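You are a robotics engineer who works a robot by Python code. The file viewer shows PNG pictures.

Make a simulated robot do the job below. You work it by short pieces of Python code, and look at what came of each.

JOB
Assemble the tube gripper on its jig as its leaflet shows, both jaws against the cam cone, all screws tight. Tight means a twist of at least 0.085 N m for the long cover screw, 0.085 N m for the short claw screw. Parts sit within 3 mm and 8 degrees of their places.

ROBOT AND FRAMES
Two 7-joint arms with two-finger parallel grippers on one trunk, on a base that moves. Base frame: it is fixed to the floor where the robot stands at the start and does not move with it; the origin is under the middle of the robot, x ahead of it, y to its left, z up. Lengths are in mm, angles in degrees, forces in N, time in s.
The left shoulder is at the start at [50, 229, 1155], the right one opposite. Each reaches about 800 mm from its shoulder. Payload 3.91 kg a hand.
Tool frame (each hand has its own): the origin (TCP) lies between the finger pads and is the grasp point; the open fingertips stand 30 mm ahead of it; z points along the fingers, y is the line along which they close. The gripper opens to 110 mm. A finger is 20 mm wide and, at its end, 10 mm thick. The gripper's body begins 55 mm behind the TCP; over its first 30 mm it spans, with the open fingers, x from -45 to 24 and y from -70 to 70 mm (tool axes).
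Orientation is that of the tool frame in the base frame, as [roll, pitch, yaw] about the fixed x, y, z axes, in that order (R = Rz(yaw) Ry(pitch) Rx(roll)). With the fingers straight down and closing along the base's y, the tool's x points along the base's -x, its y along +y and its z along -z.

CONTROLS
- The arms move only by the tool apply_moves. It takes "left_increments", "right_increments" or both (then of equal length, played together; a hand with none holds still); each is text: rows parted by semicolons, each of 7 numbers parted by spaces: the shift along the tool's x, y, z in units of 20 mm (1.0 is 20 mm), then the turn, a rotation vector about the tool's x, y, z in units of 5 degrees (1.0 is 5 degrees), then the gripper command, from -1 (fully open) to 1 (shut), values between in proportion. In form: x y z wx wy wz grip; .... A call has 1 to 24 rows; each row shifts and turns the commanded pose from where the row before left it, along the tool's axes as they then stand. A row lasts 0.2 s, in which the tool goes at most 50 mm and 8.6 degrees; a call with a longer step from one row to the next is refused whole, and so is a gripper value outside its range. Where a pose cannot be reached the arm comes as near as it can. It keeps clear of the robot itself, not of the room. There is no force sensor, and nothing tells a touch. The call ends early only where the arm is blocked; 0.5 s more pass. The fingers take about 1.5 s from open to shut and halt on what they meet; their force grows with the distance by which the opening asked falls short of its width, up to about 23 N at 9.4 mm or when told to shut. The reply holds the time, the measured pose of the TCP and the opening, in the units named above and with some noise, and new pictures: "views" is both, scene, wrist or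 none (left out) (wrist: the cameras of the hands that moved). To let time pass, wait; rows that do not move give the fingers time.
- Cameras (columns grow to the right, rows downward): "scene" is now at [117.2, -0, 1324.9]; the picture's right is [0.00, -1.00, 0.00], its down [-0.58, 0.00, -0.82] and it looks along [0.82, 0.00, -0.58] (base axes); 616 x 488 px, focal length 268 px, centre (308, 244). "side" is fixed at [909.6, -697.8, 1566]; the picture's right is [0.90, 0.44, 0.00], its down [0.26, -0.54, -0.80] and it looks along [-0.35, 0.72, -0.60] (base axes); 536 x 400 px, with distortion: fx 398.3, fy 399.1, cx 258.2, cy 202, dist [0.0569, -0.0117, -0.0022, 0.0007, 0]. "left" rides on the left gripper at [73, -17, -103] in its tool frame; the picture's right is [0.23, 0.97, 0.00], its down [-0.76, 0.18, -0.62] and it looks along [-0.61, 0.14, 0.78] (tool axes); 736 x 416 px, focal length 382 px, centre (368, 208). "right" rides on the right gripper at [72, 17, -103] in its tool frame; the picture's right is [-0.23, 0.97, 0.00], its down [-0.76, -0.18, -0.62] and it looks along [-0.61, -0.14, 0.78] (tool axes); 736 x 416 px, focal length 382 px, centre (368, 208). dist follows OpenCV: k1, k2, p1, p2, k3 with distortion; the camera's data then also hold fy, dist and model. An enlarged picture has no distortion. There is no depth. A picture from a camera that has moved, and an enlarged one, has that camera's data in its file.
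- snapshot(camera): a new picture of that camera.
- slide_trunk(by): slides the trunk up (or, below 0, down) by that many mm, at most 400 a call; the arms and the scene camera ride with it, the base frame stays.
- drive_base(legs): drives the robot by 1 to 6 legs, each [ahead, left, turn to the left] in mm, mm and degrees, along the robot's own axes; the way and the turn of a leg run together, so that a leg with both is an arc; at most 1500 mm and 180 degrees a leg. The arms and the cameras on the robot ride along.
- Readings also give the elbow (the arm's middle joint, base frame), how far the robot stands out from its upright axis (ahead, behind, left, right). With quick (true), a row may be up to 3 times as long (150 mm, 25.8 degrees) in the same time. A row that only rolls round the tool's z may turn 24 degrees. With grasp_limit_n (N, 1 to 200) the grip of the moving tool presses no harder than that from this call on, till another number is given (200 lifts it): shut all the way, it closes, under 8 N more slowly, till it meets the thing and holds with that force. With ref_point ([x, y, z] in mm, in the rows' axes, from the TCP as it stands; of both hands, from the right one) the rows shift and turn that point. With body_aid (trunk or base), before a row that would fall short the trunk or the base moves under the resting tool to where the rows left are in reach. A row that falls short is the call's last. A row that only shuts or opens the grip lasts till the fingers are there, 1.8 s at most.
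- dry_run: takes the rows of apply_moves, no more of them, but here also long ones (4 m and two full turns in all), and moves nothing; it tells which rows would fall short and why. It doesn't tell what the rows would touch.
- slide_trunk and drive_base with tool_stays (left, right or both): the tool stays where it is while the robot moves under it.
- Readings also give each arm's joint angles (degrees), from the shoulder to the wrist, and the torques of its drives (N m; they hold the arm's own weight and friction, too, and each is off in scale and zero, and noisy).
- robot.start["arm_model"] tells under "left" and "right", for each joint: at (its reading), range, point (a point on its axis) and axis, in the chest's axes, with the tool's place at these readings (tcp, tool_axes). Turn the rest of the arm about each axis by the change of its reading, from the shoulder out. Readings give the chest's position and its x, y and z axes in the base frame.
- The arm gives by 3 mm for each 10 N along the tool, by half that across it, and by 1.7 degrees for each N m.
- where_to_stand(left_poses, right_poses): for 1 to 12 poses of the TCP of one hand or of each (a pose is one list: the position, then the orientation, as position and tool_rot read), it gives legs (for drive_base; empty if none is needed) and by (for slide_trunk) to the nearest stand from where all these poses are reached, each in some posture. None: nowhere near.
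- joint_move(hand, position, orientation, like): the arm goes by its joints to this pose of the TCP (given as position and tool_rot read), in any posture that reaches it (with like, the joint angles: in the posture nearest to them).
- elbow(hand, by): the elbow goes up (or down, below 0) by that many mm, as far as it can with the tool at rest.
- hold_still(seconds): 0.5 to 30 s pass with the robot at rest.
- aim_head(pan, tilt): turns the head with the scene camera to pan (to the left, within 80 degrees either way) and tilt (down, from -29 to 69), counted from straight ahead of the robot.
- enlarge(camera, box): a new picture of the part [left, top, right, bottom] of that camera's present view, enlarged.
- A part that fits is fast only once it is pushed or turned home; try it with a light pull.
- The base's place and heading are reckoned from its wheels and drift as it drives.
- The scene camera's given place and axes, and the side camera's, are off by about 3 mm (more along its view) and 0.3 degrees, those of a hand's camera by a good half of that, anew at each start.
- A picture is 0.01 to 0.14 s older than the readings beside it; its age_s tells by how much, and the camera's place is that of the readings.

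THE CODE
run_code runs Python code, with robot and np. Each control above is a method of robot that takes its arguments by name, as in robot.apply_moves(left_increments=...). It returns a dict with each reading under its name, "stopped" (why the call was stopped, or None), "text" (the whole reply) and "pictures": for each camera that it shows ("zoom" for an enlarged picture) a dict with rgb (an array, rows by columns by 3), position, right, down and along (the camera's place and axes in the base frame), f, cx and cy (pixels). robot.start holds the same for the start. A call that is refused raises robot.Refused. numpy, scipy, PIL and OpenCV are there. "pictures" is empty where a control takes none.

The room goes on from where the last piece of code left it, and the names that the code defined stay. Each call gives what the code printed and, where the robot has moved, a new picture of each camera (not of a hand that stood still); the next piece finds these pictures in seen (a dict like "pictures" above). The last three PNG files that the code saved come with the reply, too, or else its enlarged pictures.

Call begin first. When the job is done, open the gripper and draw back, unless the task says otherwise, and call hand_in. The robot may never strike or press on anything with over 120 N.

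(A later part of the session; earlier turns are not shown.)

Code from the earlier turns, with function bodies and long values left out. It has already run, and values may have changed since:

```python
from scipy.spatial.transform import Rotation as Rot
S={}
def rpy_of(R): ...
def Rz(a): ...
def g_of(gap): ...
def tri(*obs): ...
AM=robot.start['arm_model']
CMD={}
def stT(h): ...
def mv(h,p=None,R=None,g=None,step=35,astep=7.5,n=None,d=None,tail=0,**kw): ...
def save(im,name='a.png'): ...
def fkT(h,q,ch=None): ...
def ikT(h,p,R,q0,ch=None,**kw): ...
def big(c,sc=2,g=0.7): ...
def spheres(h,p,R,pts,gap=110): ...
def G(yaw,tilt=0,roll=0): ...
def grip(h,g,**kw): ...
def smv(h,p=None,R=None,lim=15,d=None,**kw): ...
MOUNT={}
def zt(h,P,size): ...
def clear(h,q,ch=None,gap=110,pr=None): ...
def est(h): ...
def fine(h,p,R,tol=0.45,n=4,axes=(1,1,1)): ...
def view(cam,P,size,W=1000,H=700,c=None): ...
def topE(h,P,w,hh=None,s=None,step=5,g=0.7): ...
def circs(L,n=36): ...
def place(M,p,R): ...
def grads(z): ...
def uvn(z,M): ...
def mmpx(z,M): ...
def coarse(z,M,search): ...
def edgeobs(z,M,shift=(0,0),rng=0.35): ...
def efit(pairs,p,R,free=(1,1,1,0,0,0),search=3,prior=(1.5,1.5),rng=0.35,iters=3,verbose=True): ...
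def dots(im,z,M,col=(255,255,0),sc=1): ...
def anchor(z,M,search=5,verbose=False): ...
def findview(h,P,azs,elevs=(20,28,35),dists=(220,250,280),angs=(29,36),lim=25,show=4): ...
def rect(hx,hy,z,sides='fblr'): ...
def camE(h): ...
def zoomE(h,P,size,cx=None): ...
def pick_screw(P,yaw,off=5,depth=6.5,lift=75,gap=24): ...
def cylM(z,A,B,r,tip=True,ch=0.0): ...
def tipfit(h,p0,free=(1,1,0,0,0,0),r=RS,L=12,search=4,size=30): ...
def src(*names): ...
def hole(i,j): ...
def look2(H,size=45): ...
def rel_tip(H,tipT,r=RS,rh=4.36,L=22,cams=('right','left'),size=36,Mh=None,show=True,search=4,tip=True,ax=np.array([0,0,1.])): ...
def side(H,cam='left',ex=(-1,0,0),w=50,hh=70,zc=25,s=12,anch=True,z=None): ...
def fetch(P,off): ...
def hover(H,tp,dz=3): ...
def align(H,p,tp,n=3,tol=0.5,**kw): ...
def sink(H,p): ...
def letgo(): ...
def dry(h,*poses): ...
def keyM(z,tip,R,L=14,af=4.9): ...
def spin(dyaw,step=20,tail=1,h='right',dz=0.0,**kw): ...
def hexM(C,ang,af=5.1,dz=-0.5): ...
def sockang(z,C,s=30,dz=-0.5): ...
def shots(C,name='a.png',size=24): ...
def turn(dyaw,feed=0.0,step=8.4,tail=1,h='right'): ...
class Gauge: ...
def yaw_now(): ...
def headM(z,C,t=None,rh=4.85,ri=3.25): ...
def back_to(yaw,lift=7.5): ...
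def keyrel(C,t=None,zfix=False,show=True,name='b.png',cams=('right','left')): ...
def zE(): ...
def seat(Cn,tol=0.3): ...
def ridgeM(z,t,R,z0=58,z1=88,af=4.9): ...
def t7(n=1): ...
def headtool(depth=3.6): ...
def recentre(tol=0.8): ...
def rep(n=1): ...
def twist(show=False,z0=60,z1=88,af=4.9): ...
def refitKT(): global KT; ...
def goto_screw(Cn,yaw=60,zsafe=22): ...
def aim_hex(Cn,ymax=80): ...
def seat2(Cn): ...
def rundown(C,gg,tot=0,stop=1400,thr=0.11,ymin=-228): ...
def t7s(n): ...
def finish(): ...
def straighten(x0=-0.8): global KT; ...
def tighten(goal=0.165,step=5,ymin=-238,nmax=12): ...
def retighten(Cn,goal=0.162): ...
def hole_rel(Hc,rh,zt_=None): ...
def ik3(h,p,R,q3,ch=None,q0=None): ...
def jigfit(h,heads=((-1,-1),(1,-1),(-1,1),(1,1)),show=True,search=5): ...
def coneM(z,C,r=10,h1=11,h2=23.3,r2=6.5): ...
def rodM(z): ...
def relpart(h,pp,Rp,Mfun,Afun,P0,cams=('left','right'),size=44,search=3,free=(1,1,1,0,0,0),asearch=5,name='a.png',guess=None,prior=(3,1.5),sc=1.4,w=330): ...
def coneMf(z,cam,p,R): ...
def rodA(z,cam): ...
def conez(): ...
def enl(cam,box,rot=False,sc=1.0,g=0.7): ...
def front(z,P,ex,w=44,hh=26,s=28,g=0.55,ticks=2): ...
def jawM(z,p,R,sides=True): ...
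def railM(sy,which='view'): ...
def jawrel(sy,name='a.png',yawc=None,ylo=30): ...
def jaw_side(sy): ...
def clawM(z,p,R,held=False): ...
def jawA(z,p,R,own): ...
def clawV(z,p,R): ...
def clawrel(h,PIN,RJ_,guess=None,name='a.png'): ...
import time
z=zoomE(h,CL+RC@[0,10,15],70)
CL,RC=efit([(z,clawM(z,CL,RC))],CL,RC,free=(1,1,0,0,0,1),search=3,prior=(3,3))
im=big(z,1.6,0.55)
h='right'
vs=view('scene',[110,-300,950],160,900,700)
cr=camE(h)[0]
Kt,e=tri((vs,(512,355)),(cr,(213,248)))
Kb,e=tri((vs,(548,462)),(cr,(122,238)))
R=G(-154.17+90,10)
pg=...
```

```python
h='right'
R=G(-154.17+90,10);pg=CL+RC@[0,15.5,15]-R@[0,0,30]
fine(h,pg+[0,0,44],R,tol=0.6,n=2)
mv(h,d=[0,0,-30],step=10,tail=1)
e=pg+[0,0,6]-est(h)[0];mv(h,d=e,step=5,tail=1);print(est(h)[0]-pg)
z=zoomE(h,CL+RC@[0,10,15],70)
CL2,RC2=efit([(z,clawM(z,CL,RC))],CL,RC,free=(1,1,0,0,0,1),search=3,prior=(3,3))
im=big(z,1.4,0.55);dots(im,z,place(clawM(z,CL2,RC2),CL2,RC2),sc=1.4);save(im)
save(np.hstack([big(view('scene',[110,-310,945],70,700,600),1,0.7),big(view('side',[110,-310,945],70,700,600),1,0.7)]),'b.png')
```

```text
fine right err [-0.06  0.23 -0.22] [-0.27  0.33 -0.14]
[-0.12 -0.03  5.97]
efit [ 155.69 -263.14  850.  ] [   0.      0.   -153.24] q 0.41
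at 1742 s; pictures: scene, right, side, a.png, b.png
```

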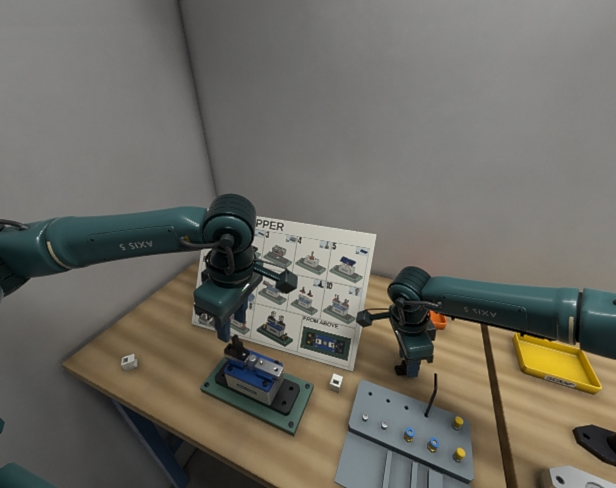

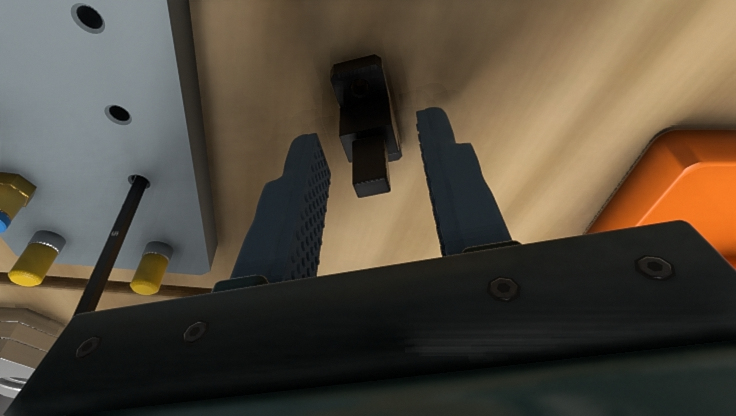

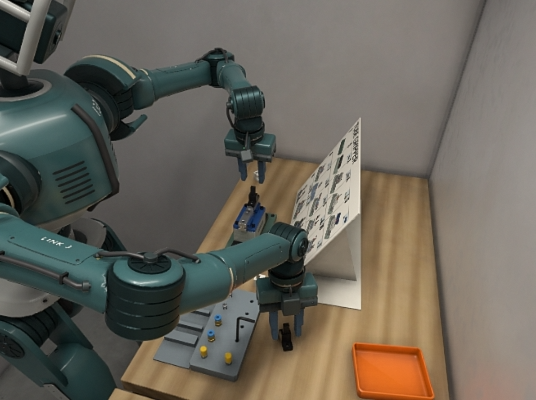

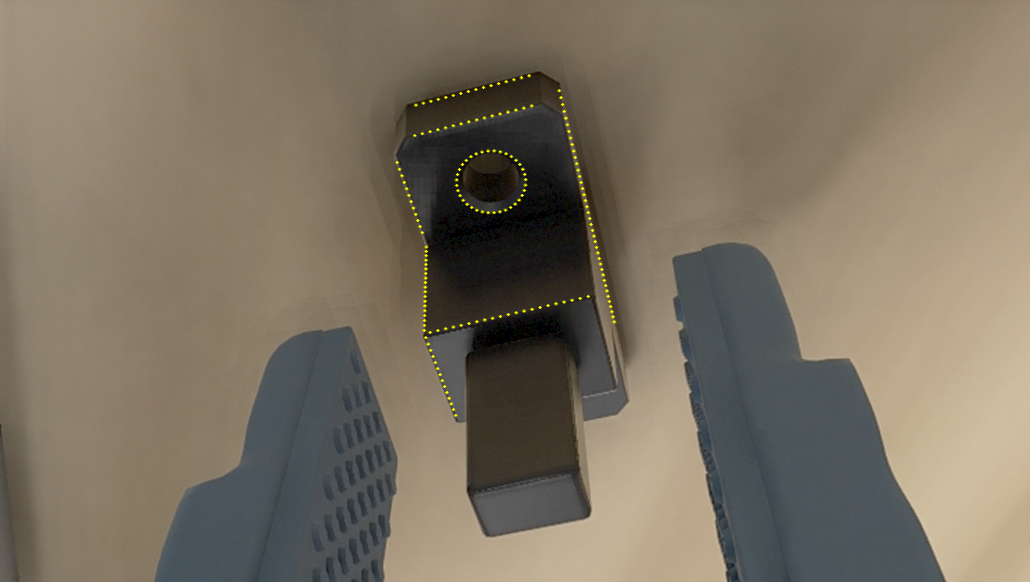

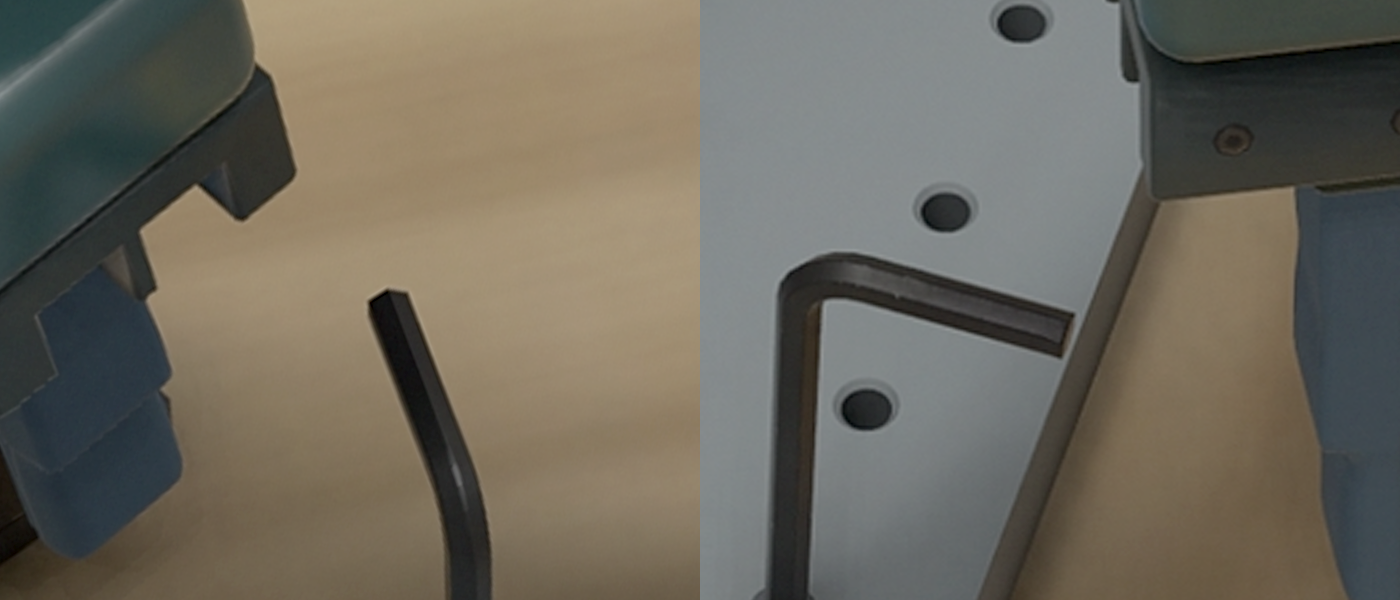

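```python
h='right';CL,RC=CL2,Rz(-153.6)
R=G(-153.6+90,10);pg=CL+RC@[0,15.5,13]-R@[0,0,30]
pe,Re=est(h);mv(h,CMD[h][0]+pg-pe,R@Re.T@CMD[h][1],step=4,tail=1);print(est(h)[0]-pg)
grip(h,1,grasp_limit_n=200)
pe,Re=est(h);claw_p=(CL-pe)@Re;claw_R=Re.T@RC;print(claw_p,rpy_of(claw_R))
mv(h,d=[0,0,20],step=7);smv(h,d=[0,0,110],step=25)
z=zt(h,claw_p+claw_R@[0,8,15],60)
p2,R2=efit([(z,clawM(z,claw_p,claw_R,True))],claw_p,claw_R,free=(1,1,1,1,1,1),search=3,prior=(1,1))
im=big(z,1.4,0.55);dots(im,z,place(clawM(z,p2,R2,True),p2,R2),sc=1.4);save(im)
```

```text
[-0.18 -0.24 -0.64]
gap 19.4 
[17.37  0.3  39.58] [169.94  -0.   -89.65]
right p [ 159.29 -271.45 1023.6 ] err [-0.24  2.68  0.72] rerr [-0.09 -0.15  0.13] gap 19.4 j [  98   16 -103   82  -88   87  -46] elb [  25. -513. 1256.] t 1746.6 
efit [18.04  0.04 38.49] [169.37   2.64 -89.25] q 0.76
at 1747 s; pictures: scene, right, side, a.png
```

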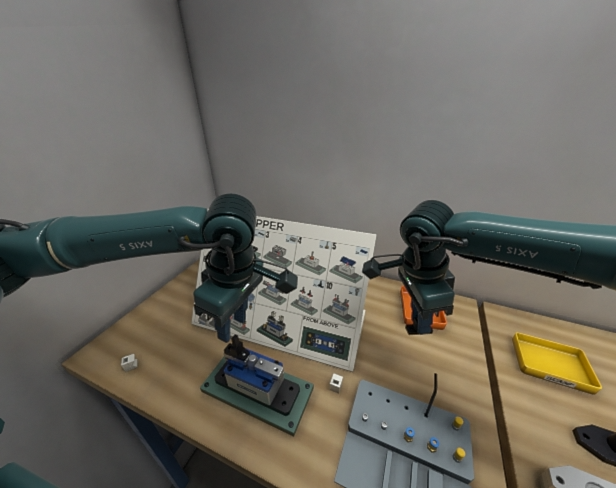

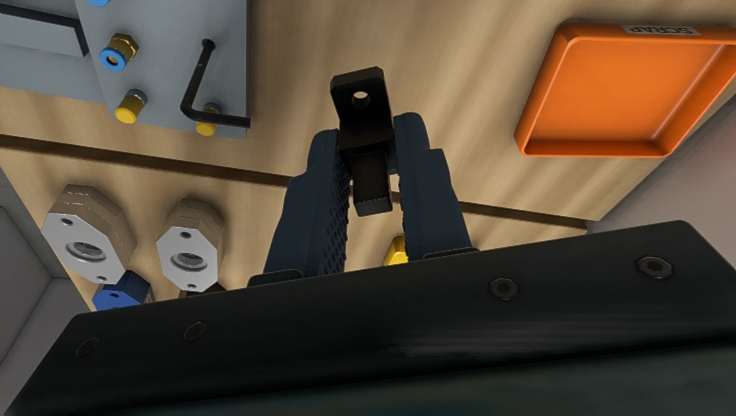

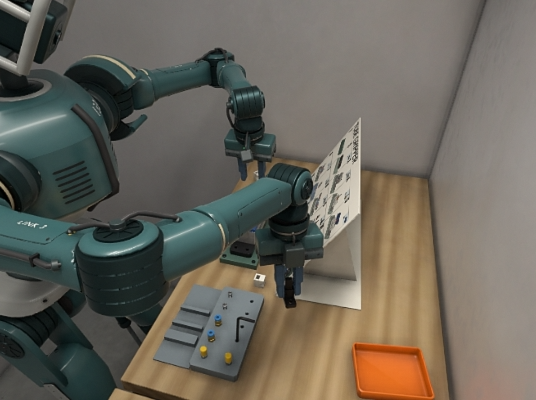

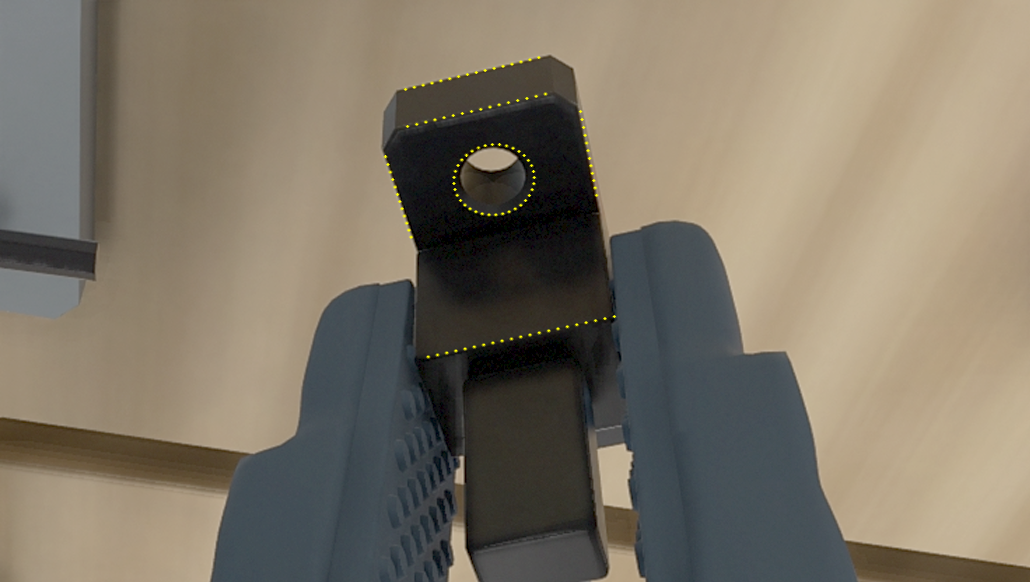

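```python
p2,R2=efit([(z,clawM(z,claw_p,claw_R,True))],claw_p,claw_R,free=(1,1,1,0,1,0),search=3,prior=(1,1))
claw_p,claw_R=p2,R2
for azs in ([-20,-30],[-40,-50],[-60,-70]):
    try:
        p,R=findview('left',[0,-45,938],azs,elevs=(12,16,22,28),dists=(230,260,290),angs=(29,36));print(p)
    except Exception as e: print(azs,'none')
```

```text
efit [17.93  0.19 38.88] [169.01   0.01 -89.65] q 0.65
[-20, -30] none
((-50, 12, 230, 29), 106, array([ -12.,  111.,  -31.,  134., -160.,   -7., -132.]))
((-50, 16, 230, 29), 116, array([ -16.,  117.,  -26.,  136., -160.,   -5., -127.]))
((-50, 12, 260, 29), 113, array([  -1.,  115.,  -45.,  134., -160.,  -13., -134.]))
((-50, 16, 260, 29), 123, array([  -6.,  120.,  -38.,  136., -160.,  -11., -130.]))
[-50.53  41.82 972.69]
((-60, 12, 230, 29), 119, array([ -26.,  118.,  -19.,  126., -160.,  -20., -133.]))
((-60, 16, 230, 29), 131, array([ -26.,  123.,  -17.,  128., -160.,  -18., -129.]))
((-60, 12, 260, 29), 122, array([ -19.,  120.,  -29.,  125., -160.,  -26., -135.]))
((-60, 16, 260, 29), 135, array([ -19.,  125.,  -27.,  127., -160.,  -23., -132.]))
[-34.68  49.27 972.69]
at 1747 s; pictures: none, as the robot has not moved
```

```python
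def viewer2(h,P,az,elev,dist,ang,roll):
    R=G(az,90-elev-ang);d=R@np.array([-np.sin(np.radians(ang)),0,np.cos(np.radians(ang))])
    R=Rot.from_rotvec(d*np.radians(roll)).as_matrix()@R
    return np.array(P,float)-dist*d-R@MOUNT[h][0],R
def search(h,P,azs,elevs,dists,angs,rolls,show=8,zmin=945):
    out=[];q0=np.array(S[h+'_joint angles'],float);rg=np.array(AM[h]['range'])
    for az in azs:
      for el in elevs:
        for ds in dists:
          for an in angs:
            for ro in rolls:
              p,R=viewer2(h,P,az,el,ds,an,ro)
              if min((p+R@[x,y,zz])[2] for x in(-10,10) for y in(-50,50) for zz in (30,-55))<zmin: continue
              q,e,pts=ikT(h,p,R,q0,w=0.02,margin=6)
              if e>1: continue
              c=clear(h,q,gap=80);m=min(v[0] for k,v in c.items() if k!='other')
              if m>=25: out.append((np.abs(q-q0)[:5].sum()*0.1+el*0.5+ds*0.08+abs(az)*0.3,(az,el,ds,an,ro),m,np.round(q),np.round(p)))
    out.sort(key=lambda x:x[0])
    for o in out[:show]: print(round(o[0]),o[1:])
    return out
t0=time.time()
o=search('left',[0,-35,955],[-10,-25,-40,-55],[15,25,35],[240,280],[18,29],[0,-40,40,-80,80,-120,120,180],show=14);print(time.time()-t0)
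print(AM['left']['range'])
```

```text
41 ((-10, 15, 240, 29, 180), 125, array([   5.,   66.,  -90.,  130., -105.,  -81.,  -60.]), array([-115.,  -32.,  972.]))
46 ((-10, 15, 280, 29, 180), 118, array([   5.,   69.,  -98.,  132., -110.,  -87.,  -61.]), array([-153.,  -25.,  982.]))
47 ((-10, 15, 280, 18, 180), 113, array([   5.,   72., -102.,  135., -103.,  -84.,  -63.]), array([-164.,  -24.,  960.]))
47 ((-25, 15, 240, 29, 180), 100, array([  26.,   78., -107.,  126., -112.,  -76.,  -39.]), array([-110.,   -2.,  972.]))
52 ((-25, 15, 280, 29, 180), 95, array([  29.,   83., -117.,  128., -118.,  -81.,  -38.]), array([-145.,   14.,  982.]))
52 ((-25, 15, 280, 18, 180), 93, array([  34.,   86., -124.,  130., -113.,  -74.,  -39.]), array([-155.,   18.,  960.]))
53 ((-25, 25, 240, 29, 180), 92, array([  39.,   86., -118.,  137., -104.,  -65.,  -43.]), array([-106.,   -4.,  991.]))
53 ((-40, 15, 240, 29, 180), 93, array([  42.,   84., -115.,  119., -127.,  -70.,  -15.]), array([-98.,  25., 972.]))
58 ((-40, 15, 280, 29, 180), 92, array([  47.,   90., -124.,  119., -131.,  -74.,  -12.]), array([-128.,   50.,  982.]))
58 ((-40, 15, 280, 18, 180), 94, array([  52.,   95., -128.,  121., -133.,  -64.,   -9.]), array([-136.,   57.,  960.]))
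59 ((-55, 15, 240, 29, 180), 92, array([  51.,   84., -115.,  108., -142.,  -71.,    8.]), array([-79.,  48., 972.]))
61 ((-40, 35, 240, 29, -40), 93, array([ 108.,   96., -117.,  132.,  -71.,   58., -166.]), array([ -58.,   42., 1020.]))
61 ((-25, 35, 240, 29, -80), 118, array([ 111.,  113., -131.,  138.,  -66.,   42., -139.]), array([ -85.,   23., 1009.]))
62 ((-40, 35, 240, 18, -40), 98, array([ 109.,  101., -116.,  134.,  -74.,   51., -166.]), array([ -43.,   49., 1037.]))
33.91948103904724
[[-66.0, 170.0], [-23.0, 147.0], [-147.0, 147.0], [2.0, 144.0], [-164.0, 164.0], [-115.0, 115.0], [-172.0, 172.0]]
at 1747 s; pictures: none, as the robot has not moved
```

```python
h='left'
pv,Rv=viewer2(h,[0,-30,958],-25,19,250,27,180);print(pv,rpy_of(Rv),np.abs(Rv-G(155,-98)).max())
path=[([-30,70,1080],G(100,0)),([-50,80,1080],G(155,-15)),([-60,50,1070],G(155,-55)),([-105,10,1040],G(155,-90)),(pv,Rv)]
def simpath(h,path,n=6):
    p0,R0=CMD[h];q=np.array(S[h+'_joint angles'],float)
    for p,R in path:
        rv=Rot.from_matrix(R0.T@R).as_rotvec();out={};emax=0;zmin=9999
        for s in np.linspace(0,1,n+1)[1:]:
            q,e,pts=ikT(h,p0+(np.array(p)-p0)*s,R0@Rot.from_rotvec(rv*s).as_matrix(),q,w=0.02,margin=0.5);emax=max(emax,e)
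            for k,v in clear(h,q,gap=S[h+'_finger_gap']).items():
                if k not in out or v[0]<out[k][0]: out[k]=v
            zmin=min(zmin,min(sp[1][2]-sp[2] for sp in spheres(h,*fkT(h,q),80)))
        print(np.round(p),np.round(q),round(emax,1),out,round(zmin),'elb',np.round(pts[3]));p0,R0=np.array(p,float),R
simpath(h,path);r=dry(h,*path)
```

```text
[-119.21    6.72  981.78] [ -0. -82. 155.] 4.579669976578771e-16
[ -30   70 1080] [ 89.  73. -77. 127. -84.  99. -31.] 0.0 {'leaf': (148, 'fing'), 'wallL': (101, 'upper'), 'wallB': (415, 'body'), 'other': (125, 'cam/cam')} 1024 elb [-238.  281. 1220.]
[ -50   80 1080] [ 88.  89. -77. 137. -87.  83.  19.] 0.0 {'leaf': (182, 'fing'), 'wallL': (90, 'upper'), 'wallB': (435, 'cam'), 'other': (189, 'cam/cam')} 1046 elb [-323.  292. 1222.]
[ -60   50 1070] [ 54. 115. -74. 143. -71.  14. -23.] 31.0 {'leaf': (187, 'fing'), 'wallL': (92, 'upper'), 'wallB': (460, 'cam'), 'other': (249, 'fing/cam')} 1039 elb [-432.  262. 1289.]
[-105   10 1040] [  94.  125. -146.  143.   33.   26. -171.] 35.8 {'leaf': (189, 'fing'), 'wallL': (122, 'upper'), 'wallB': (482, 'fing'), 'other': (251, 'fing/cam')} 994 elb [-509.  226. 1190.]
[-119.    7.  982.] [  87.  118. -146.  137.   32.   35. -171.] 56.7 {'leaf': (230, 'fing'), 'wallL': (136, 'upper'), 'wallB': (534, 'fing'), 'other': (266, 'fing/cam')} 964 elb [-482.  246. 1209.]
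left hand would fall short: row 3, 4, 5 (row 3: joint 4 at its end (1 is at the shoulder); short by 23.0 mm and 26.0 degrees; another posture of the arm reaches the last pose; with body_aid the robot looks for a place from which the rows are in reach)
at 1747 s; pictures: scene, side
```

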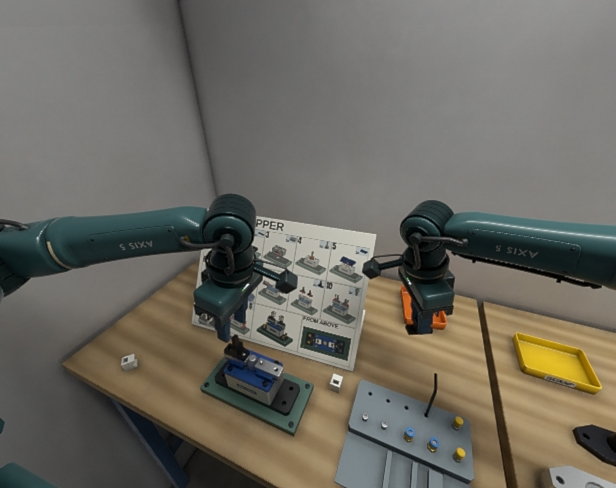

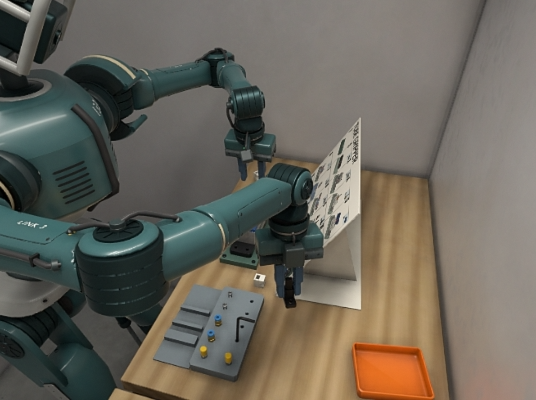

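```python
h='left'
def jpath(h,qa,qb,n=8,bump=0):
    out=[]
    for s in np.linspace(0,1,n+1)[1:]:
        q=np.array(qa)*(1-s)+np.array(qb)*s;p,R,pts=fkT(h,q);out.append((p+[0,0,bump*np.sin(np.pi*s)],R))
        print(np.round(p),np.round(R[:,2],2),clear(h,q,gap=40))
    return out
qa=np.array(S['left_joint angles'],float)
qb,e,pts=ikT(h,pv,Rv,[29,83,-117,128,-118,-81,-38],w=0.02,margin=6);print(np.round(qb),e,np.round(pts[3]),np.round(pts[5]))
path=jpath(h,qa,qb)
```

```text
[  32.   85. -115.  132. -111.  -71.  -39.] 0.0028690582247051593 [-329.  289. 1174.] [-290.   86.  955.]
[  1. -13. 991.] [ 0.04 -0.11 -0.99] {'leaf': (111, 'fing'), 'wallL': (126, 'upper'), 'wallB': (411, 'body'), 'other': (108, 'cam/cam')}
[ -5. -49. 950.] [ 0.1  -0.37 -0.92] {'leaf': (99, 'fing'), 'wallL': (119, 'upper'), 'wallB': (422, 'body'), 'other': (120, 'cam/cam')}
[-15. -76. 927.] [ 0.2  -0.59 -0.78] {'leaf': (99, 'fing'), 'wallL': (112, 'upper'), 'wallB': (438, 'body'), 'other': (145, 'cam/cam')}
[-28. -90. 919.] [ 0.32 -0.73 -0.6 ] {'leaf': (108, 'fing'), 'wallL': (106, 'upper'), 'wallB': (453, 'fing'), 'other': (179, 'cam/cam')}
[-44. -90. 923.] [ 0.47 -0.79 -0.4 ] {'leaf': (124, 'fing'), 'wallL': (102, 'upper'), 'wallB': (467, 'fing'), 'other': (222, 'cam/cam')}
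[-63. -72. 937.] [ 0.63 -0.75 -0.19] {'leaf': (147, 'fing'), 'wallL': (98, 'upper'), 'wallB': (485, 'fing'), 'other': (232, 'fing/cam')}
[-87. -39. 957.] [ 0.78 -0.62 -0.01] {'leaf': (177, 'fing'), 'wallL': (95, 'upper'), 'wallB': (510, 'fing'), 'other': (251, 'fing/cam')}
[-119.    7.  982.] [ 0.9  -0.42  0.14] {'leaf': (217, 'fing'), 'wallL': (93, 'upper'), 'wallB': (544, 'fing'), 'other': (281, 'fing/cam')}
at 1747 s; pictures: none, as the robot has not moved
```

```python
h='left'
path=[([-20,80,1075],G(90,0)),([-30,70,1065],G(90,-45)),([-50,70,1040],G(95,-85)),([-85,55,1000],G(125,-95)),(pv,Rv)]
simpath(h,path);r=dry(h,*path)
```

```text
[ -20   80 1075] [ 88.  73. -78. 125. -85.  99. -44.] 0.0 {'leaf': (146, 'fing'), 'wallL': (101, 'upper'), 'wallB': (414, 'body'), 'other': (126, 'cam/cam')} 1023 elb [-239.  281. 1219.]
[ -30   70 1065] [ 78.  88. -81. 114. -48.  73. -77.] 0.0 {'leaf': (168, 'fing'), 'wallL': (90, 'upper'), 'wallB': (432, 'body'), 'other': (201, 'cam/cam')} 1038 elb [-317.  292. 1215.]
[ -50   70 1040] [  64.   89.  -95.  103.   -4.   73. -119.] 0.0 {'leaf': (165, 'body'), 'wallL': (90, 'upper'), 'wallB': (444, 'body'), 'other': (245, 'fing/cam')} 1000 elb [-325.  292. 1206.]
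[ -85   55 1000] [  55.   96. -112.  117.   30.   59. -162.] 0.0 {'leaf': (171, 'body'), 'wallL': (91, 'upper'), 'wallB': (478, 'body'), 'other': (257, 'fing/cam')} 938 elb [-362.  289. 1220.]
[-119.    7.  982.] [  87.  118. -146.  137.   32.   35. -171.] 56.7 {'leaf': (197, 'fing'), 'wallL': (93, 'upper'), 'wallB': (515, 'fing'), 'other': (282, 'fing/cam')} 933 elb [-482.  246. 1209.]
left hand would fall short: row 5 (row 5: joint 3, 7 at its end (1 is at the shoulder); short by 45.0 mm and 21.0 degrees; another posture of the arm reaches the last pose; with body_aid the robot looks for a place from which the rows are in reach)
at 1747 s; pictures: scene, side
```

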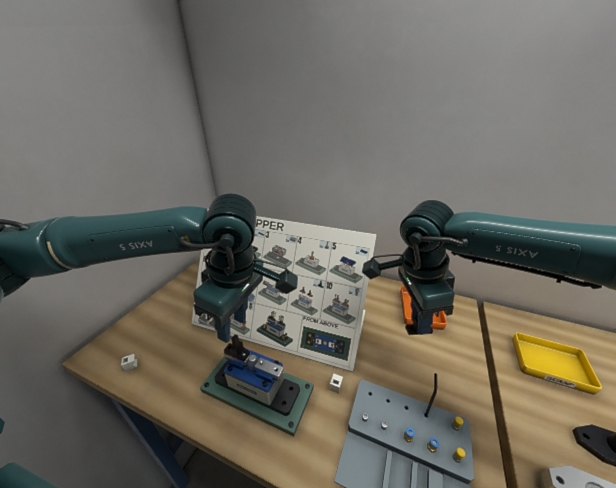

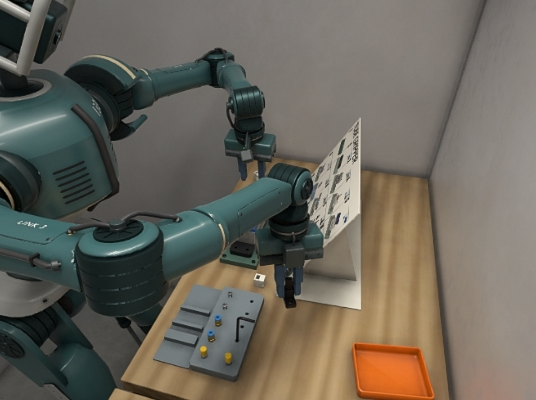

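```python
h='left'
for az in (-40,-30,-20):
  for ro in (110,130,150,-150,-130,-110):
    p,R=viewer2(h,[0,-30,958],az,20,250,27,ro)
    q,e,pts=ikT(h,p,R,[55,96,-112,117,30,59,-150],w=0.02,margin=4)
    sp=spheres(h,*fkT(h,q),70)
    print(az,ro,np.round(p),np.round(q),round(e,1),round(min(s_[1][2]-s_[2] for s_ in sp)))
```

```text
-40 110 [-102.   26. 1010.] [  49.   95. -125.  140.   84.   60. -159.] 28.9 938
-40 130 [-105.   26. 1002.] [  70.  101. -143.  140.   74.   52. -168.] 9.7 948
-40 150 [-107.   29.  994.] [  74.  102. -143.  133.   58.   51. -168.] 16.9 939
-40 -150 [-100.   46.  978.] [  95.  109. -143.  122.    7.   48. -168.] 26.2 940
-40 -130 [-94.  53. 978.] [ 104.  111. -143.  120.  -10.   49. -168.] 24.6 944
-40 -110 [-89.  58. 980.] [ 113.  114. -143.  120.  -27.   52. -168.] 21.7 940
-30 110 [-110.    7. 1010.] [ -62.   49.   -8.  140.   72.   38. -168.] 42.1 923
-30 130 [-113.    7. 1002.] [  65.   97. -143.  140.   76.   61. -168.] 41.4 945
-30 150 [-115.    9.  994.] [  74.  108. -143.  138.   59.   46. -168.] 47.6 952
-30 -150 [-111.   27.  978.] [  94.  118. -143.  130.    5.   38. -168.] 38.5 949
-30 -130 [-107.   35.  978.] [ 101.  120. -143.  129.  -13.   39. -168.] 29.1 948
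-30 -110 [-103.   42.  980.] [ 109.  122. -143.  128.  -30.   43. -168.] 18.6 939
-20 110 [-114.  -12. 1010.] [  55.   70. -143.  140.   96.   96. -168.] 63.1 919
-20 130 [-118.  -13. 1002.] [ -62.   16.   -6.  140.   37.   21. -168.] 25.0 924
-20 150 [-120.  -11.  994.] [  72.  108. -143.  140.   60.   47. -168.] 79.8 955
-20 -150 [-120.    7.  978.] [  93.  125. -143.  138.    2.   28. -168.] 55.0 961
-20 -130 [-117.   15.  978.] [  98.  126. -143.  137.  -15.   29. -168.] 39.9 956
-20 -110 [-113.   23.  980.] [ 104.  128. -143.  136.  -33.   31. -168.] 23.3 942
at 1747 s; pictures: none, as the robot has not moved
```

```python
h='left'
q1=np.array([89,73,-77,127,-84,99,-31.])
qs=[q1,[80,80,-85,130,-92,60,-33],[72,85,-92,133,-100,20,-35],[64,85,-100,135,-105,-20,-37],[52,85,-106,135,-108,-50,-38],[40,85,-112,134,-110,-66,-39],qb]
path=[]
for q in qs:
    p,R,pts=fkT(h,np.array(q,float));path.append((p,R));print(np.round(p),np.round(R[:,2],2),clear(h,np.array(q,float),gap=40))
path[-1]=(pv,Rv)
simpath(h,path);r=dry(h,*path)
```

```text
[ -26.   69. 1084.] [ 0.02  0.   -1.  ] {'leaf': (174, 'fing'), 'wallL': (102, 'upper'), 'wallB': (435, 'body'), 'other': (182, 'cam/cam')}
[   9.   24. 1024.] [ 0.3  -0.35 -0.89] {'leaf': (117, 'fing'), 'wallL': (94, 'upper'), 'wallB': (416, 'fing'), 'other': (173, 'cam/cam')}
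[  26.  -16. 1025.] [ 0.57 -0.61 -0.55] {'leaf': (109, 'fing'), 'wallL': (91, 'upper'), 'wallB': (396, 'fing'), 'other': (164, 'fing/cam')}
[   9.  -48. 1059.] [ 0.69 -0.72 -0.06] {'leaf': (148, 'fing'), 'wallL': (91, 'upper'), 'wallB': (414, 'fing'), 'other': (131, 'fing/cam')}
[ -31.  -28. 1057.] [ 0.77 -0.6   0.23] {'leaf': (183, 'fing'), 'wallL': (92, 'upper'), 'wallB': (456, 'fing'), 'other': (173, 'fing/cam')}
[ -83.   -5. 1017.] [ 0.85 -0.47  0.23] {'leaf': (206, 'fing'), 'wallL': (93, 'upper'), 'wallB': (509, 'fing'), 'other': (235, 'fing/cam')}
[-119.    7.  982.] [ 0.9  -0.42  0.14] {'leaf': (217, 'fing'), 'wallL': (93, 'upper'), 'wallB': (544, 'fing'), 'other': (281, 'fing/cam')}
[ -26.   69. 1084.] [ 89.  73. -77. 127. -84.  99. -31.] 0.0 {'leaf': (148, 'fing'), 'wallL': (102, 'upper'), 'wallB': (415, 'body'), 'other': (125, 'cam/cam')} 1024 elb [-237.  280. 1221.]
[   9.   24. 1024.] [ 76.  80. -81. 130. -92.  61. -33.] 0.0 {'leaf': (120, 'fing'), 'wallL': (94, 'upper'), 'wallB': (419, 'fing'), 'other': (173, 'cam/cam')} 983 elb [-274.  288. 1204.]
[  26.  -16. 1025.] [  67.   85.  -86.  133. -100.   20.  -35.] 0.0 {'leaf': (110, 'fing'), 'wallL': (91, 'upper'), 'wallB': (398, 'fing'), 'other': (165, 'fing/cam')} 982 elb [-303.  291. 1201.]
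[   9.  -48. 1059.] [  50.   85.  -85.  135. -106.  -19.  -36.] 0.5 {'leaf': (117, 'fing'), 'wallL': (91, 'upper'), 'wallB': (401, 'fing'), 'other': (131, 'fing/cam')} 990 elb [-310.  290. 1190.]
[ -31.  -28. 1057.] [  40.   85.  -93.  135. -109.  -49.  -38.] 0.0 {'leaf': (155, 'fing'), 'wallL': (92, 'upper'), 'wallB': (423, 'fing'), 'other': (138, 'fing/cam')} 968 elb [-319.  290. 1182.]
[ -83.   -5. 1017.] [  30.   85. -102.  134. -110.  -65.  -39.] 0.0 {'leaf': (188, 'fing'), 'wallL': (92, 'upper'), 'wallB': (466, 'fing'), 'other': (183, 'fing/cam')} 928 elb [-328.  289. 1177.]
[-119.    7.  982.] [  24.   85. -106.  132. -111.  -71.  -39.] 0.0 {'leaf': (209, 'fing'), 'wallL': (93, 'upper'), 'wallB': (516, 'fing'), 'other': (243, 'fing/cam')} 909 elb [-333.  288. 1174.]
every row is in reach
at 1747 s; pictures: scene, side
```

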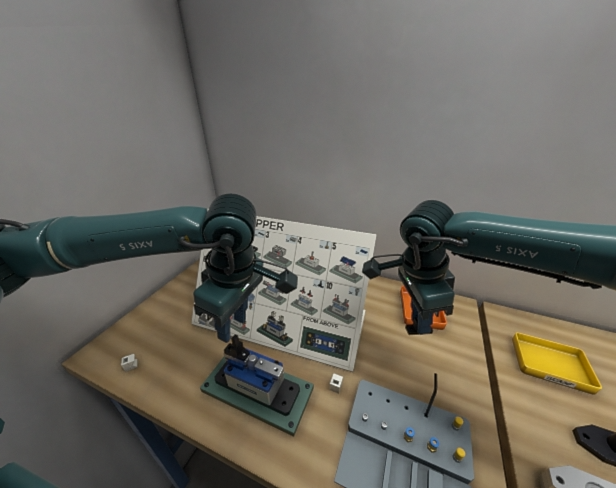

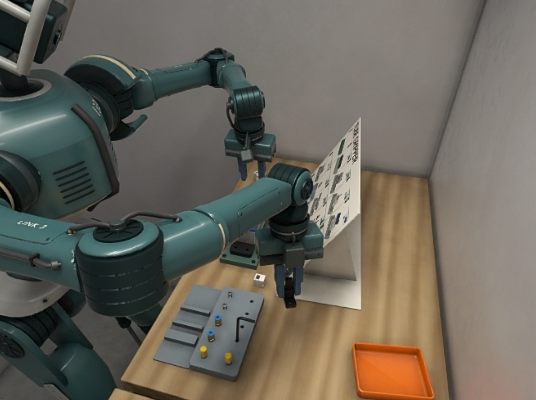

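```python
h='left'
up=[0,60,60,35,15,0,0]
LPATH=[(p+[0,0,u],R) for (p,R),u in zip(path,up)]
simpath(h,LPATH);r=dry(h,*LPATH)
if r['text'].startswith('every row'):
    for p,R in LPATH: mv(h,p,R,step=25,astep=6);stT(h)
    grip(h,g_of(90))
```

```text
[ -26.   69. 1084.] [ 89.  73. -77. 127. -84.  99. -31.] 0.0 {'leaf': (148, 'fing'), 'wallL': (102, 'upper'), 'wallB': (415, 'body'), 'other': (125, 'cam/cam')} 1024 elb [-237.  280. 1221.]
[   9.   24. 1084.] [ 83.  80. -75. 130. -84.  69. -32.] 0.0 {'leaf': (149, 'fing'), 'wallL': (94, 'upper'), 'wallB': (419, 'fing'), 'other': (183, 'cam/cam')} 1043 elb [-272.  288. 1215.]
[  26.  -16. 1085.] [ 74.  87. -81. 136. -90.  29. -36.] 0.0 {'leaf': (139, 'fing'), 'wallL': (90, 'upper'), 'wallB': (398, 'fing'), 'other': (143, 'fing/cam')} 1042 elb [-313.  292. 1212.]
[   9.  -48. 1094.] [  58.   88.  -87.  139. -103.  -15.  -34.] 1.5 {'leaf': (144, 'fing'), 'wallL': (90, 'upper'), 'wallB': (401, 'fing'), 'other': (123, 'fing/cam')} 1042 elb [-321.  291. 1204.]
[ -31.  -28. 1072.] [  46.   87.  -97.  137. -107.  -48.  -38.] 0.0 {'leaf': (170, 'fing'), 'wallL': (91, 'upper'), 'wallB': (423, 'fing'), 'other': (131, 'fing/cam')} 983 elb [-323.  291. 1192.]
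[ -83.   -5. 1017.] [  35.   85. -107.  134. -110.  -66.  -39.] 0.0 {'leaf': (194, 'fing'), 'wallL': (91, 'upper'), 'wallB': (466, 'fing'), 'other': (179, 'fing/cam')} 928 elb [-326.  289. 1178.]
[-119.    7.  982.] [  30.   85. -112.  132. -111.  -71.  -39.] 0.0 {'leaf': (209, 'fing'), 'wallL': (93, 'upper'), 'wallB': (516, 'fing'), 'other': (243, 'fing/cam')} 909 elb [-330.  288. 1174.]
left hand would fall short: row 4 (row 4: the arm can't take that pose from this posture; short by 13.0 mm and 11.0 degrees; another posture of the arm reaches the last pose; with body_aid the robot looks for a place from which the rows are in reach)
at 1747 s; pictures: scene, side
```

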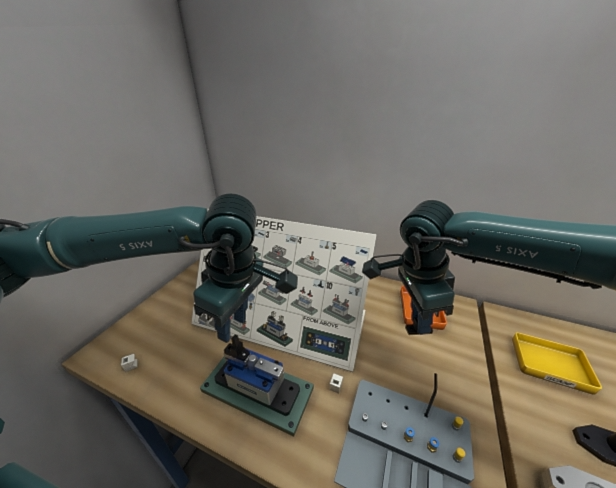

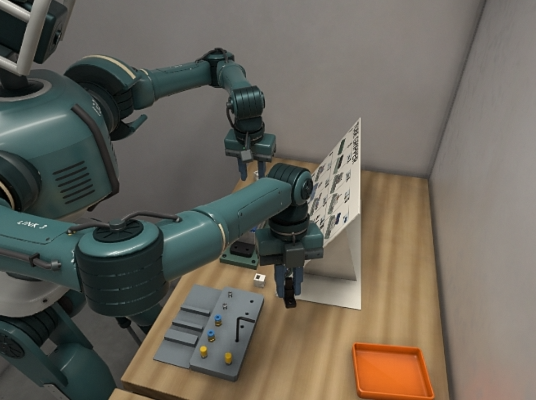

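```python
h='left'
qs=[[89,73,-77,127,-84,99,-31],[83,80,-73,129,-86,69,-32],[76,82,-74,131,-90,35,-34],[70,83,-76,132,-94,12,-35],[64,84,-79,133,-98,-12,-36],[57,85,-84,134,-102,-32,-37],[46,85,-94,135,-107,-52,-38],[36,85,-106,134,-110,-66,-39]]
LPATH=[fkT(h,np.array(q,float))[:2] for q in qs]+[(pv,Rv)]
simpath(h,LPATH);r=dry(h,*LPATH)
```

```text
[ -26.   69. 1084.] [ 89.  73. -77. 127. -84.  99. -31.] 0.0 {'leaf': (148, 'fing'), 'wallL': (102, 'upper'), 'wallB': (415, 'body'), 'other': (125, 'cam/cam')} 1024 elb [-237.  280. 1221.]
[  23.   34. 1097.] [ 85.  80. -75. 129. -86.  69. -32.] 0.0 {'leaf': (142, 'fing'), 'wallL': (94, 'upper'), 'wallB': (404, 'fing'), 'other': (184, 'cam/cam')} 1050 elb [-274.  288. 1217.]
[  61.  -14. 1123.] [ 78.  82. -76. 131. -90.  35. -34.] 0.0 {'leaf': (128, 'fing'), 'wallL': (92, 'upper'), 'wallB': (363, 'fing'), 'other': (126, 'fing/cam')} 1057 elb [-285.  290. 1210.]
[  70.  -31. 1139.] [ 72.  83. -79. 132. -94.  12. -35.] 0.0 {'leaf': (128, 'fing'), 'wallL': (92, 'upper'), 'wallB': (355, 'fing'), 'other': (100, 'fing/cam')} 1081 elb [-291.  290. 1205.]
[  62.  -35. 1158.] [ 71.  84. -87. 133. -97. -13. -36.] 0.2 {'leaf': (136, 'fing'), 'wallL': (91, 'upper'), 'wallB': (357, 'fing'), 'other': (99, 'fing/cam')} 1097 elb [-298.  291. 1203.]
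[  38.  -28. 1148.] [  65.   85.  -92.  134. -102.  -33.  -37.] 0.0 {'leaf': (157, 'fing'), 'wallL': (91, 'upper'), 'wallB': (369, 'fing'), 'other': (102, 'fing/cam')} 1054 elb [-305.  291. 1198.]
[ -14.  -20. 1094.] [  53.   85. -101.  135. -107.  -53.  -38.] 0.0 {'leaf': (175, 'fing'), 'wallL': (91, 'upper'), 'wallB': (399, 'fing'), 'other': (121, 'fing/cam')} 983 elb [-312.  290. 1187.]
[ -77.   -4. 1026.] [  42.   85. -112.  134. -110.  -66.  -39.] 0.0 {'leaf': (192, 'fing'), 'wallL': (92, 'upper'), 'wallB': (452, 'fing'), 'other': (166, 'fing/cam')} 930 elb [-322.  289. 1179.]
[-119.    7.  982.] [  35.   85. -118.  132. -110.  -72.  -39.] 0.0 {'leaf': (208, 'fing'), 'wallL': (93, 'upper'), 'wallB': (510, 'fing'), 'other': (236, 'fing/cam')} 909 elb [-327.  289. 1174.]
every row is in reach
at 1747 s; pictures: scene, side
```

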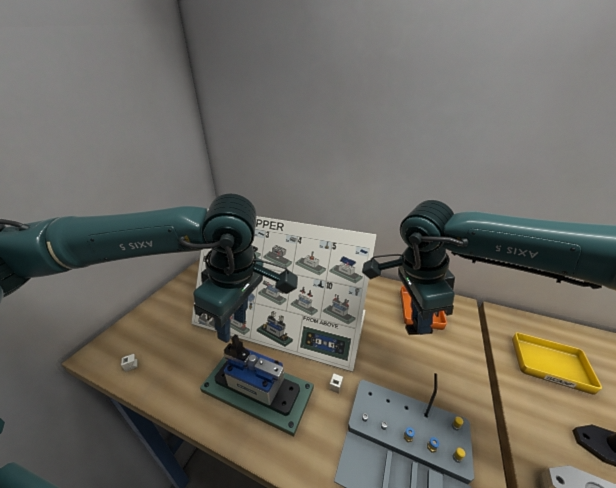

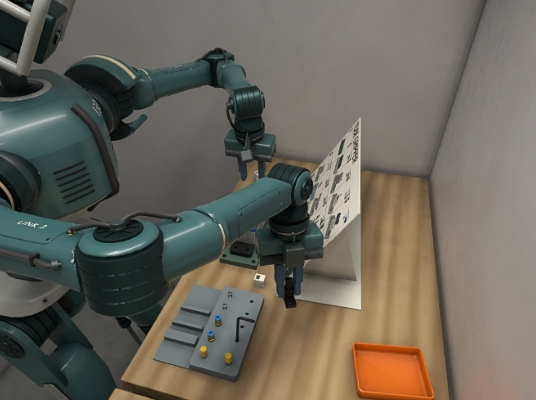

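```python
h='left'
mv(h,d=[0,0,15])
for p,R in LPATH: mv(h,p,R,step=25,astep=6);stT(h)
grip(h,g_of(90))
save(big(view('left',[0,-15,965],90,1100,700),1,0.6))
```

```text
left p [ -25.08   70.01 1082.8 ] err [ 0.48  1.13 -1.48] rerr [-0.1   0.09 -0.25] gap 34.4 j [ 88  73 -76 127 -84  99 -32] elb [-235.  278. 1222.] t 1748.4 
left p [  24.45   33.26 1096.  ] err [ 1.65 -0.44 -0.88] rerr [ 0.02  0.12 -0.16] gap 34.4 j [ 82  79 -72 128 -86  69 -32] elb [-271.  284. 1215.] t 1749.8 
left p [  62.03  -15.66 1122.1 ] err [ 0.65 -1.45 -0.48] rerr [ 0.07  0.16 -0.07] gap 34.4 j [ 75  82 -73 131 -90  36 -34] elb [-285.  289. 1208.] t 1751.1 
left p [  71.45  -29.61 1138.9 ] err [1.54 1.42 0.29] rerr [-0.2   0.05 -0.33] gap 34.4 j [ 68  83 -74 131 -90  12 -39] elb [-292.  291. 1203.] t 1752.1 
left p [  63.76  -35.27 1158.5 ] err [ 1.62 -0.36  0.73] rerr [-0.01 -0.04 -0.28] gap 34.4 j [  63   83  -79  132 -100  -13  -34] elb [-300.  291. 1201.] t 1753.2 
left p [  38.11  -28.45 1148.2 ] err [ 0.44 -0.38  0.3 ] rerr [-0.09 -0.26 -0.27] gap 34.4 j [  59   85  -85  134 -102  -32  -36] elb [-306.  289. 1191.] t 1754.3 
left p [ -11.79  -20.1  1093.4 ] err [ 2.18  0.39 -0.16] rerr [-0.1  0.1 -0.1] gap 34.4 j [  47   85  -94  135 -107  -52  -38] elb [-317.  292. 1185.] t 1755.6 
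left p [ -76.27   -7.19 1026.5 ] err [ 0.39 -3.24  0.93] rerr [0.1  0.26 0.15] gap 34.4 j [  34   85 -103  135 -109  -65  -40] elb [-328.  286. 1176.] t 1756.9 
left p [-115.96    4.9   981.2 ] err [ 3.26 -1.82 -0.58] rerr [ 0.07 -0.14 -0.14] gap 34.4 j [  27   85 -108  132 -111  -70  -39] elb [-330.  287. 1173.] t 1758.0 
gap 89.7
at 1759 s; pictures: scene, left, side, a.png
```

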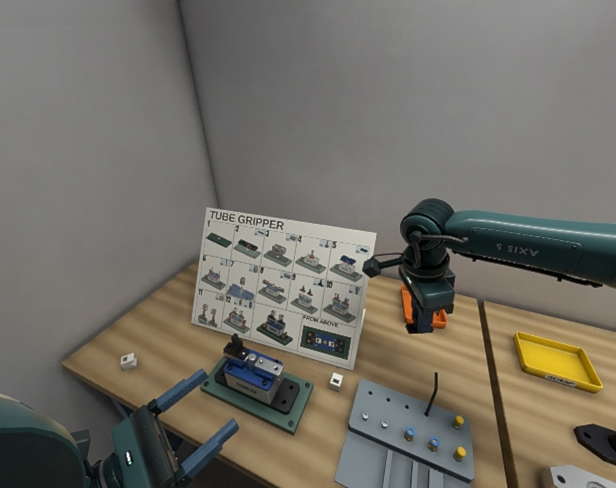

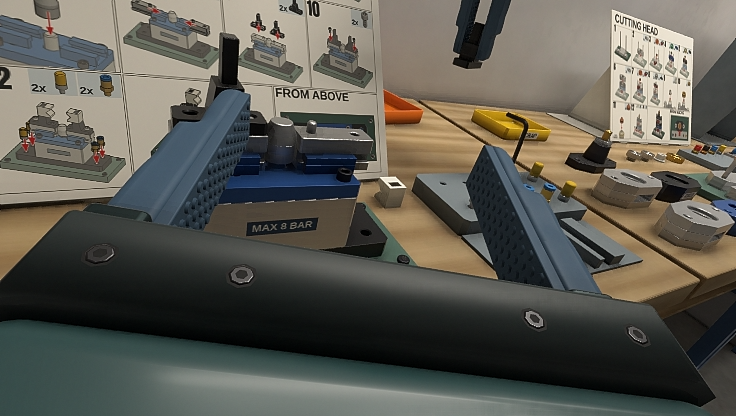

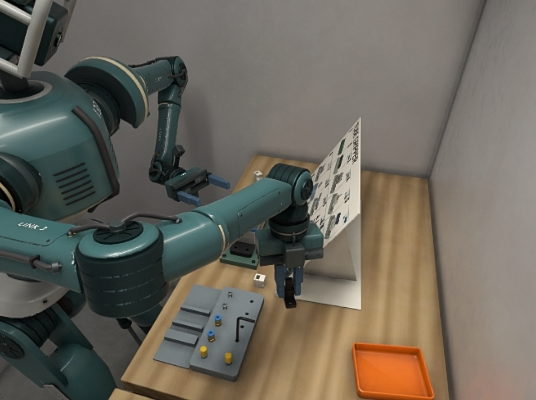

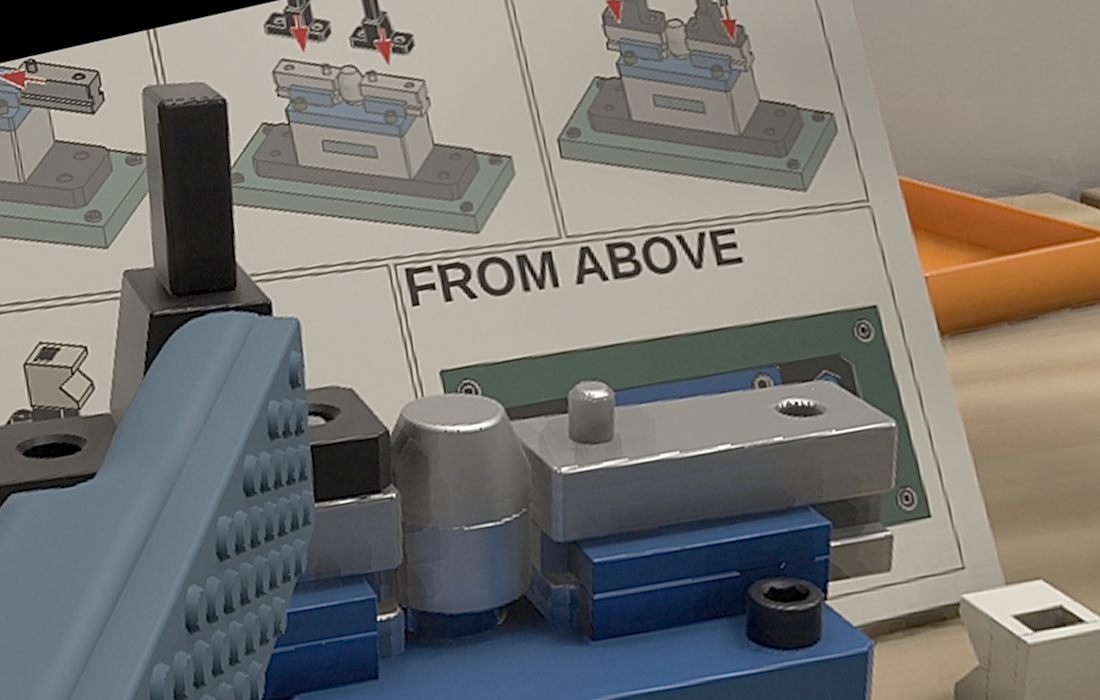

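```python
h='right'
PINR=np.array([-0.8,-19.8,952.5]);RJR=Rz(179.7)
Rt=RJR@claw_R.T;pt=PINR-Rt@claw_p;print(pt,rpy_of(Rt))
path=[([40,-290,1045],Rt),([pt[0],-150,1045],Rt),(pt+[0,0,30],Rt),(pt,Rt)]
simpath(h,path);r=dry(h,*path)
if r['text'].startswith('every row'):
    for p,R in path[:3]: smv(h,p,R,step=25)
    fine(h,pt+[0,0,22],Rt,tol=0.7,n=2)
    zl=zoomE('left',PINR+RJR@[0,12,8],60);zr=zoomE('right',PINR+RJR@[0,4,8],50)
    ims=[]
    for z,own in ((zr,True),(zl,False)):
        A=jawA(z,PINR,RJR,own);z=anchor(z,A,search=5);print(z['shift'],z['q']);im=big(z,1.4,0.55);dots(im,z,A,(255,0,0),sc=1.4);ims.append(im)
    save(np.vstack(ims))
```

```text
[ -0.94 -29.99 994.09] [-179.94   10.99   90.06]
[  40 -290 1045] [ 104.   22. -102.  108.  -80.   91.   -1.] 0.0 {'leaf': (84, 'body'), 'wallL': (594, 'cam'), 'wallB': (273, 'body'), 'other': (240, 'cam/fing')} 994 elb [  14. -549. 1282.]
[  -1. -150. 1045.] [102.  -4. -99.  91. -77.  91.   7.] 0.0 {'leaf': (149, 'fing'), 'wallL': (465, 'cam'), 'wallB': (377, 'body'), 'other': (129, 'fing/fing')} 1012 elb [  17. -410. 1277.]
[  -1.  -30. 1024.] [ 89. -22. -90.  64. -91.  98.   1.] 13.8 {'leaf': (140, 'fing'), 'wallL': (360, 'cam'), 'wallB': (399, 'upper'), 'other': (81, 'fing/fing')} 991 elb [ -15. -314. 1213.]
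[ -1. -30. 994.] [ 84. -22. -90.  63. -96.  97.   1.] 14.0 {'leaf': (125, 'fing'), 'wallL': (360, 'cam'), 'wallB': (411, 'body'), 'other': (76, 'body/fing')} 961 elb [ -16. -315. 1187.]
right hand would fall short: row 3, 4 (row 3: joint 2 at its end (1 is at the shoulder); short by 18.0 mm and 0.0 degrees; no clear posture reaches the last pose from here; it does with the base 71.0 mm ahead and 71.0 to the left; it does with the tool turned by [9.0, 12.0, -2.0] degrees about the base axes; with body_aid the robot looks for a place from which the rows are in reach)
at 1759 s; pictures: scene, side
```

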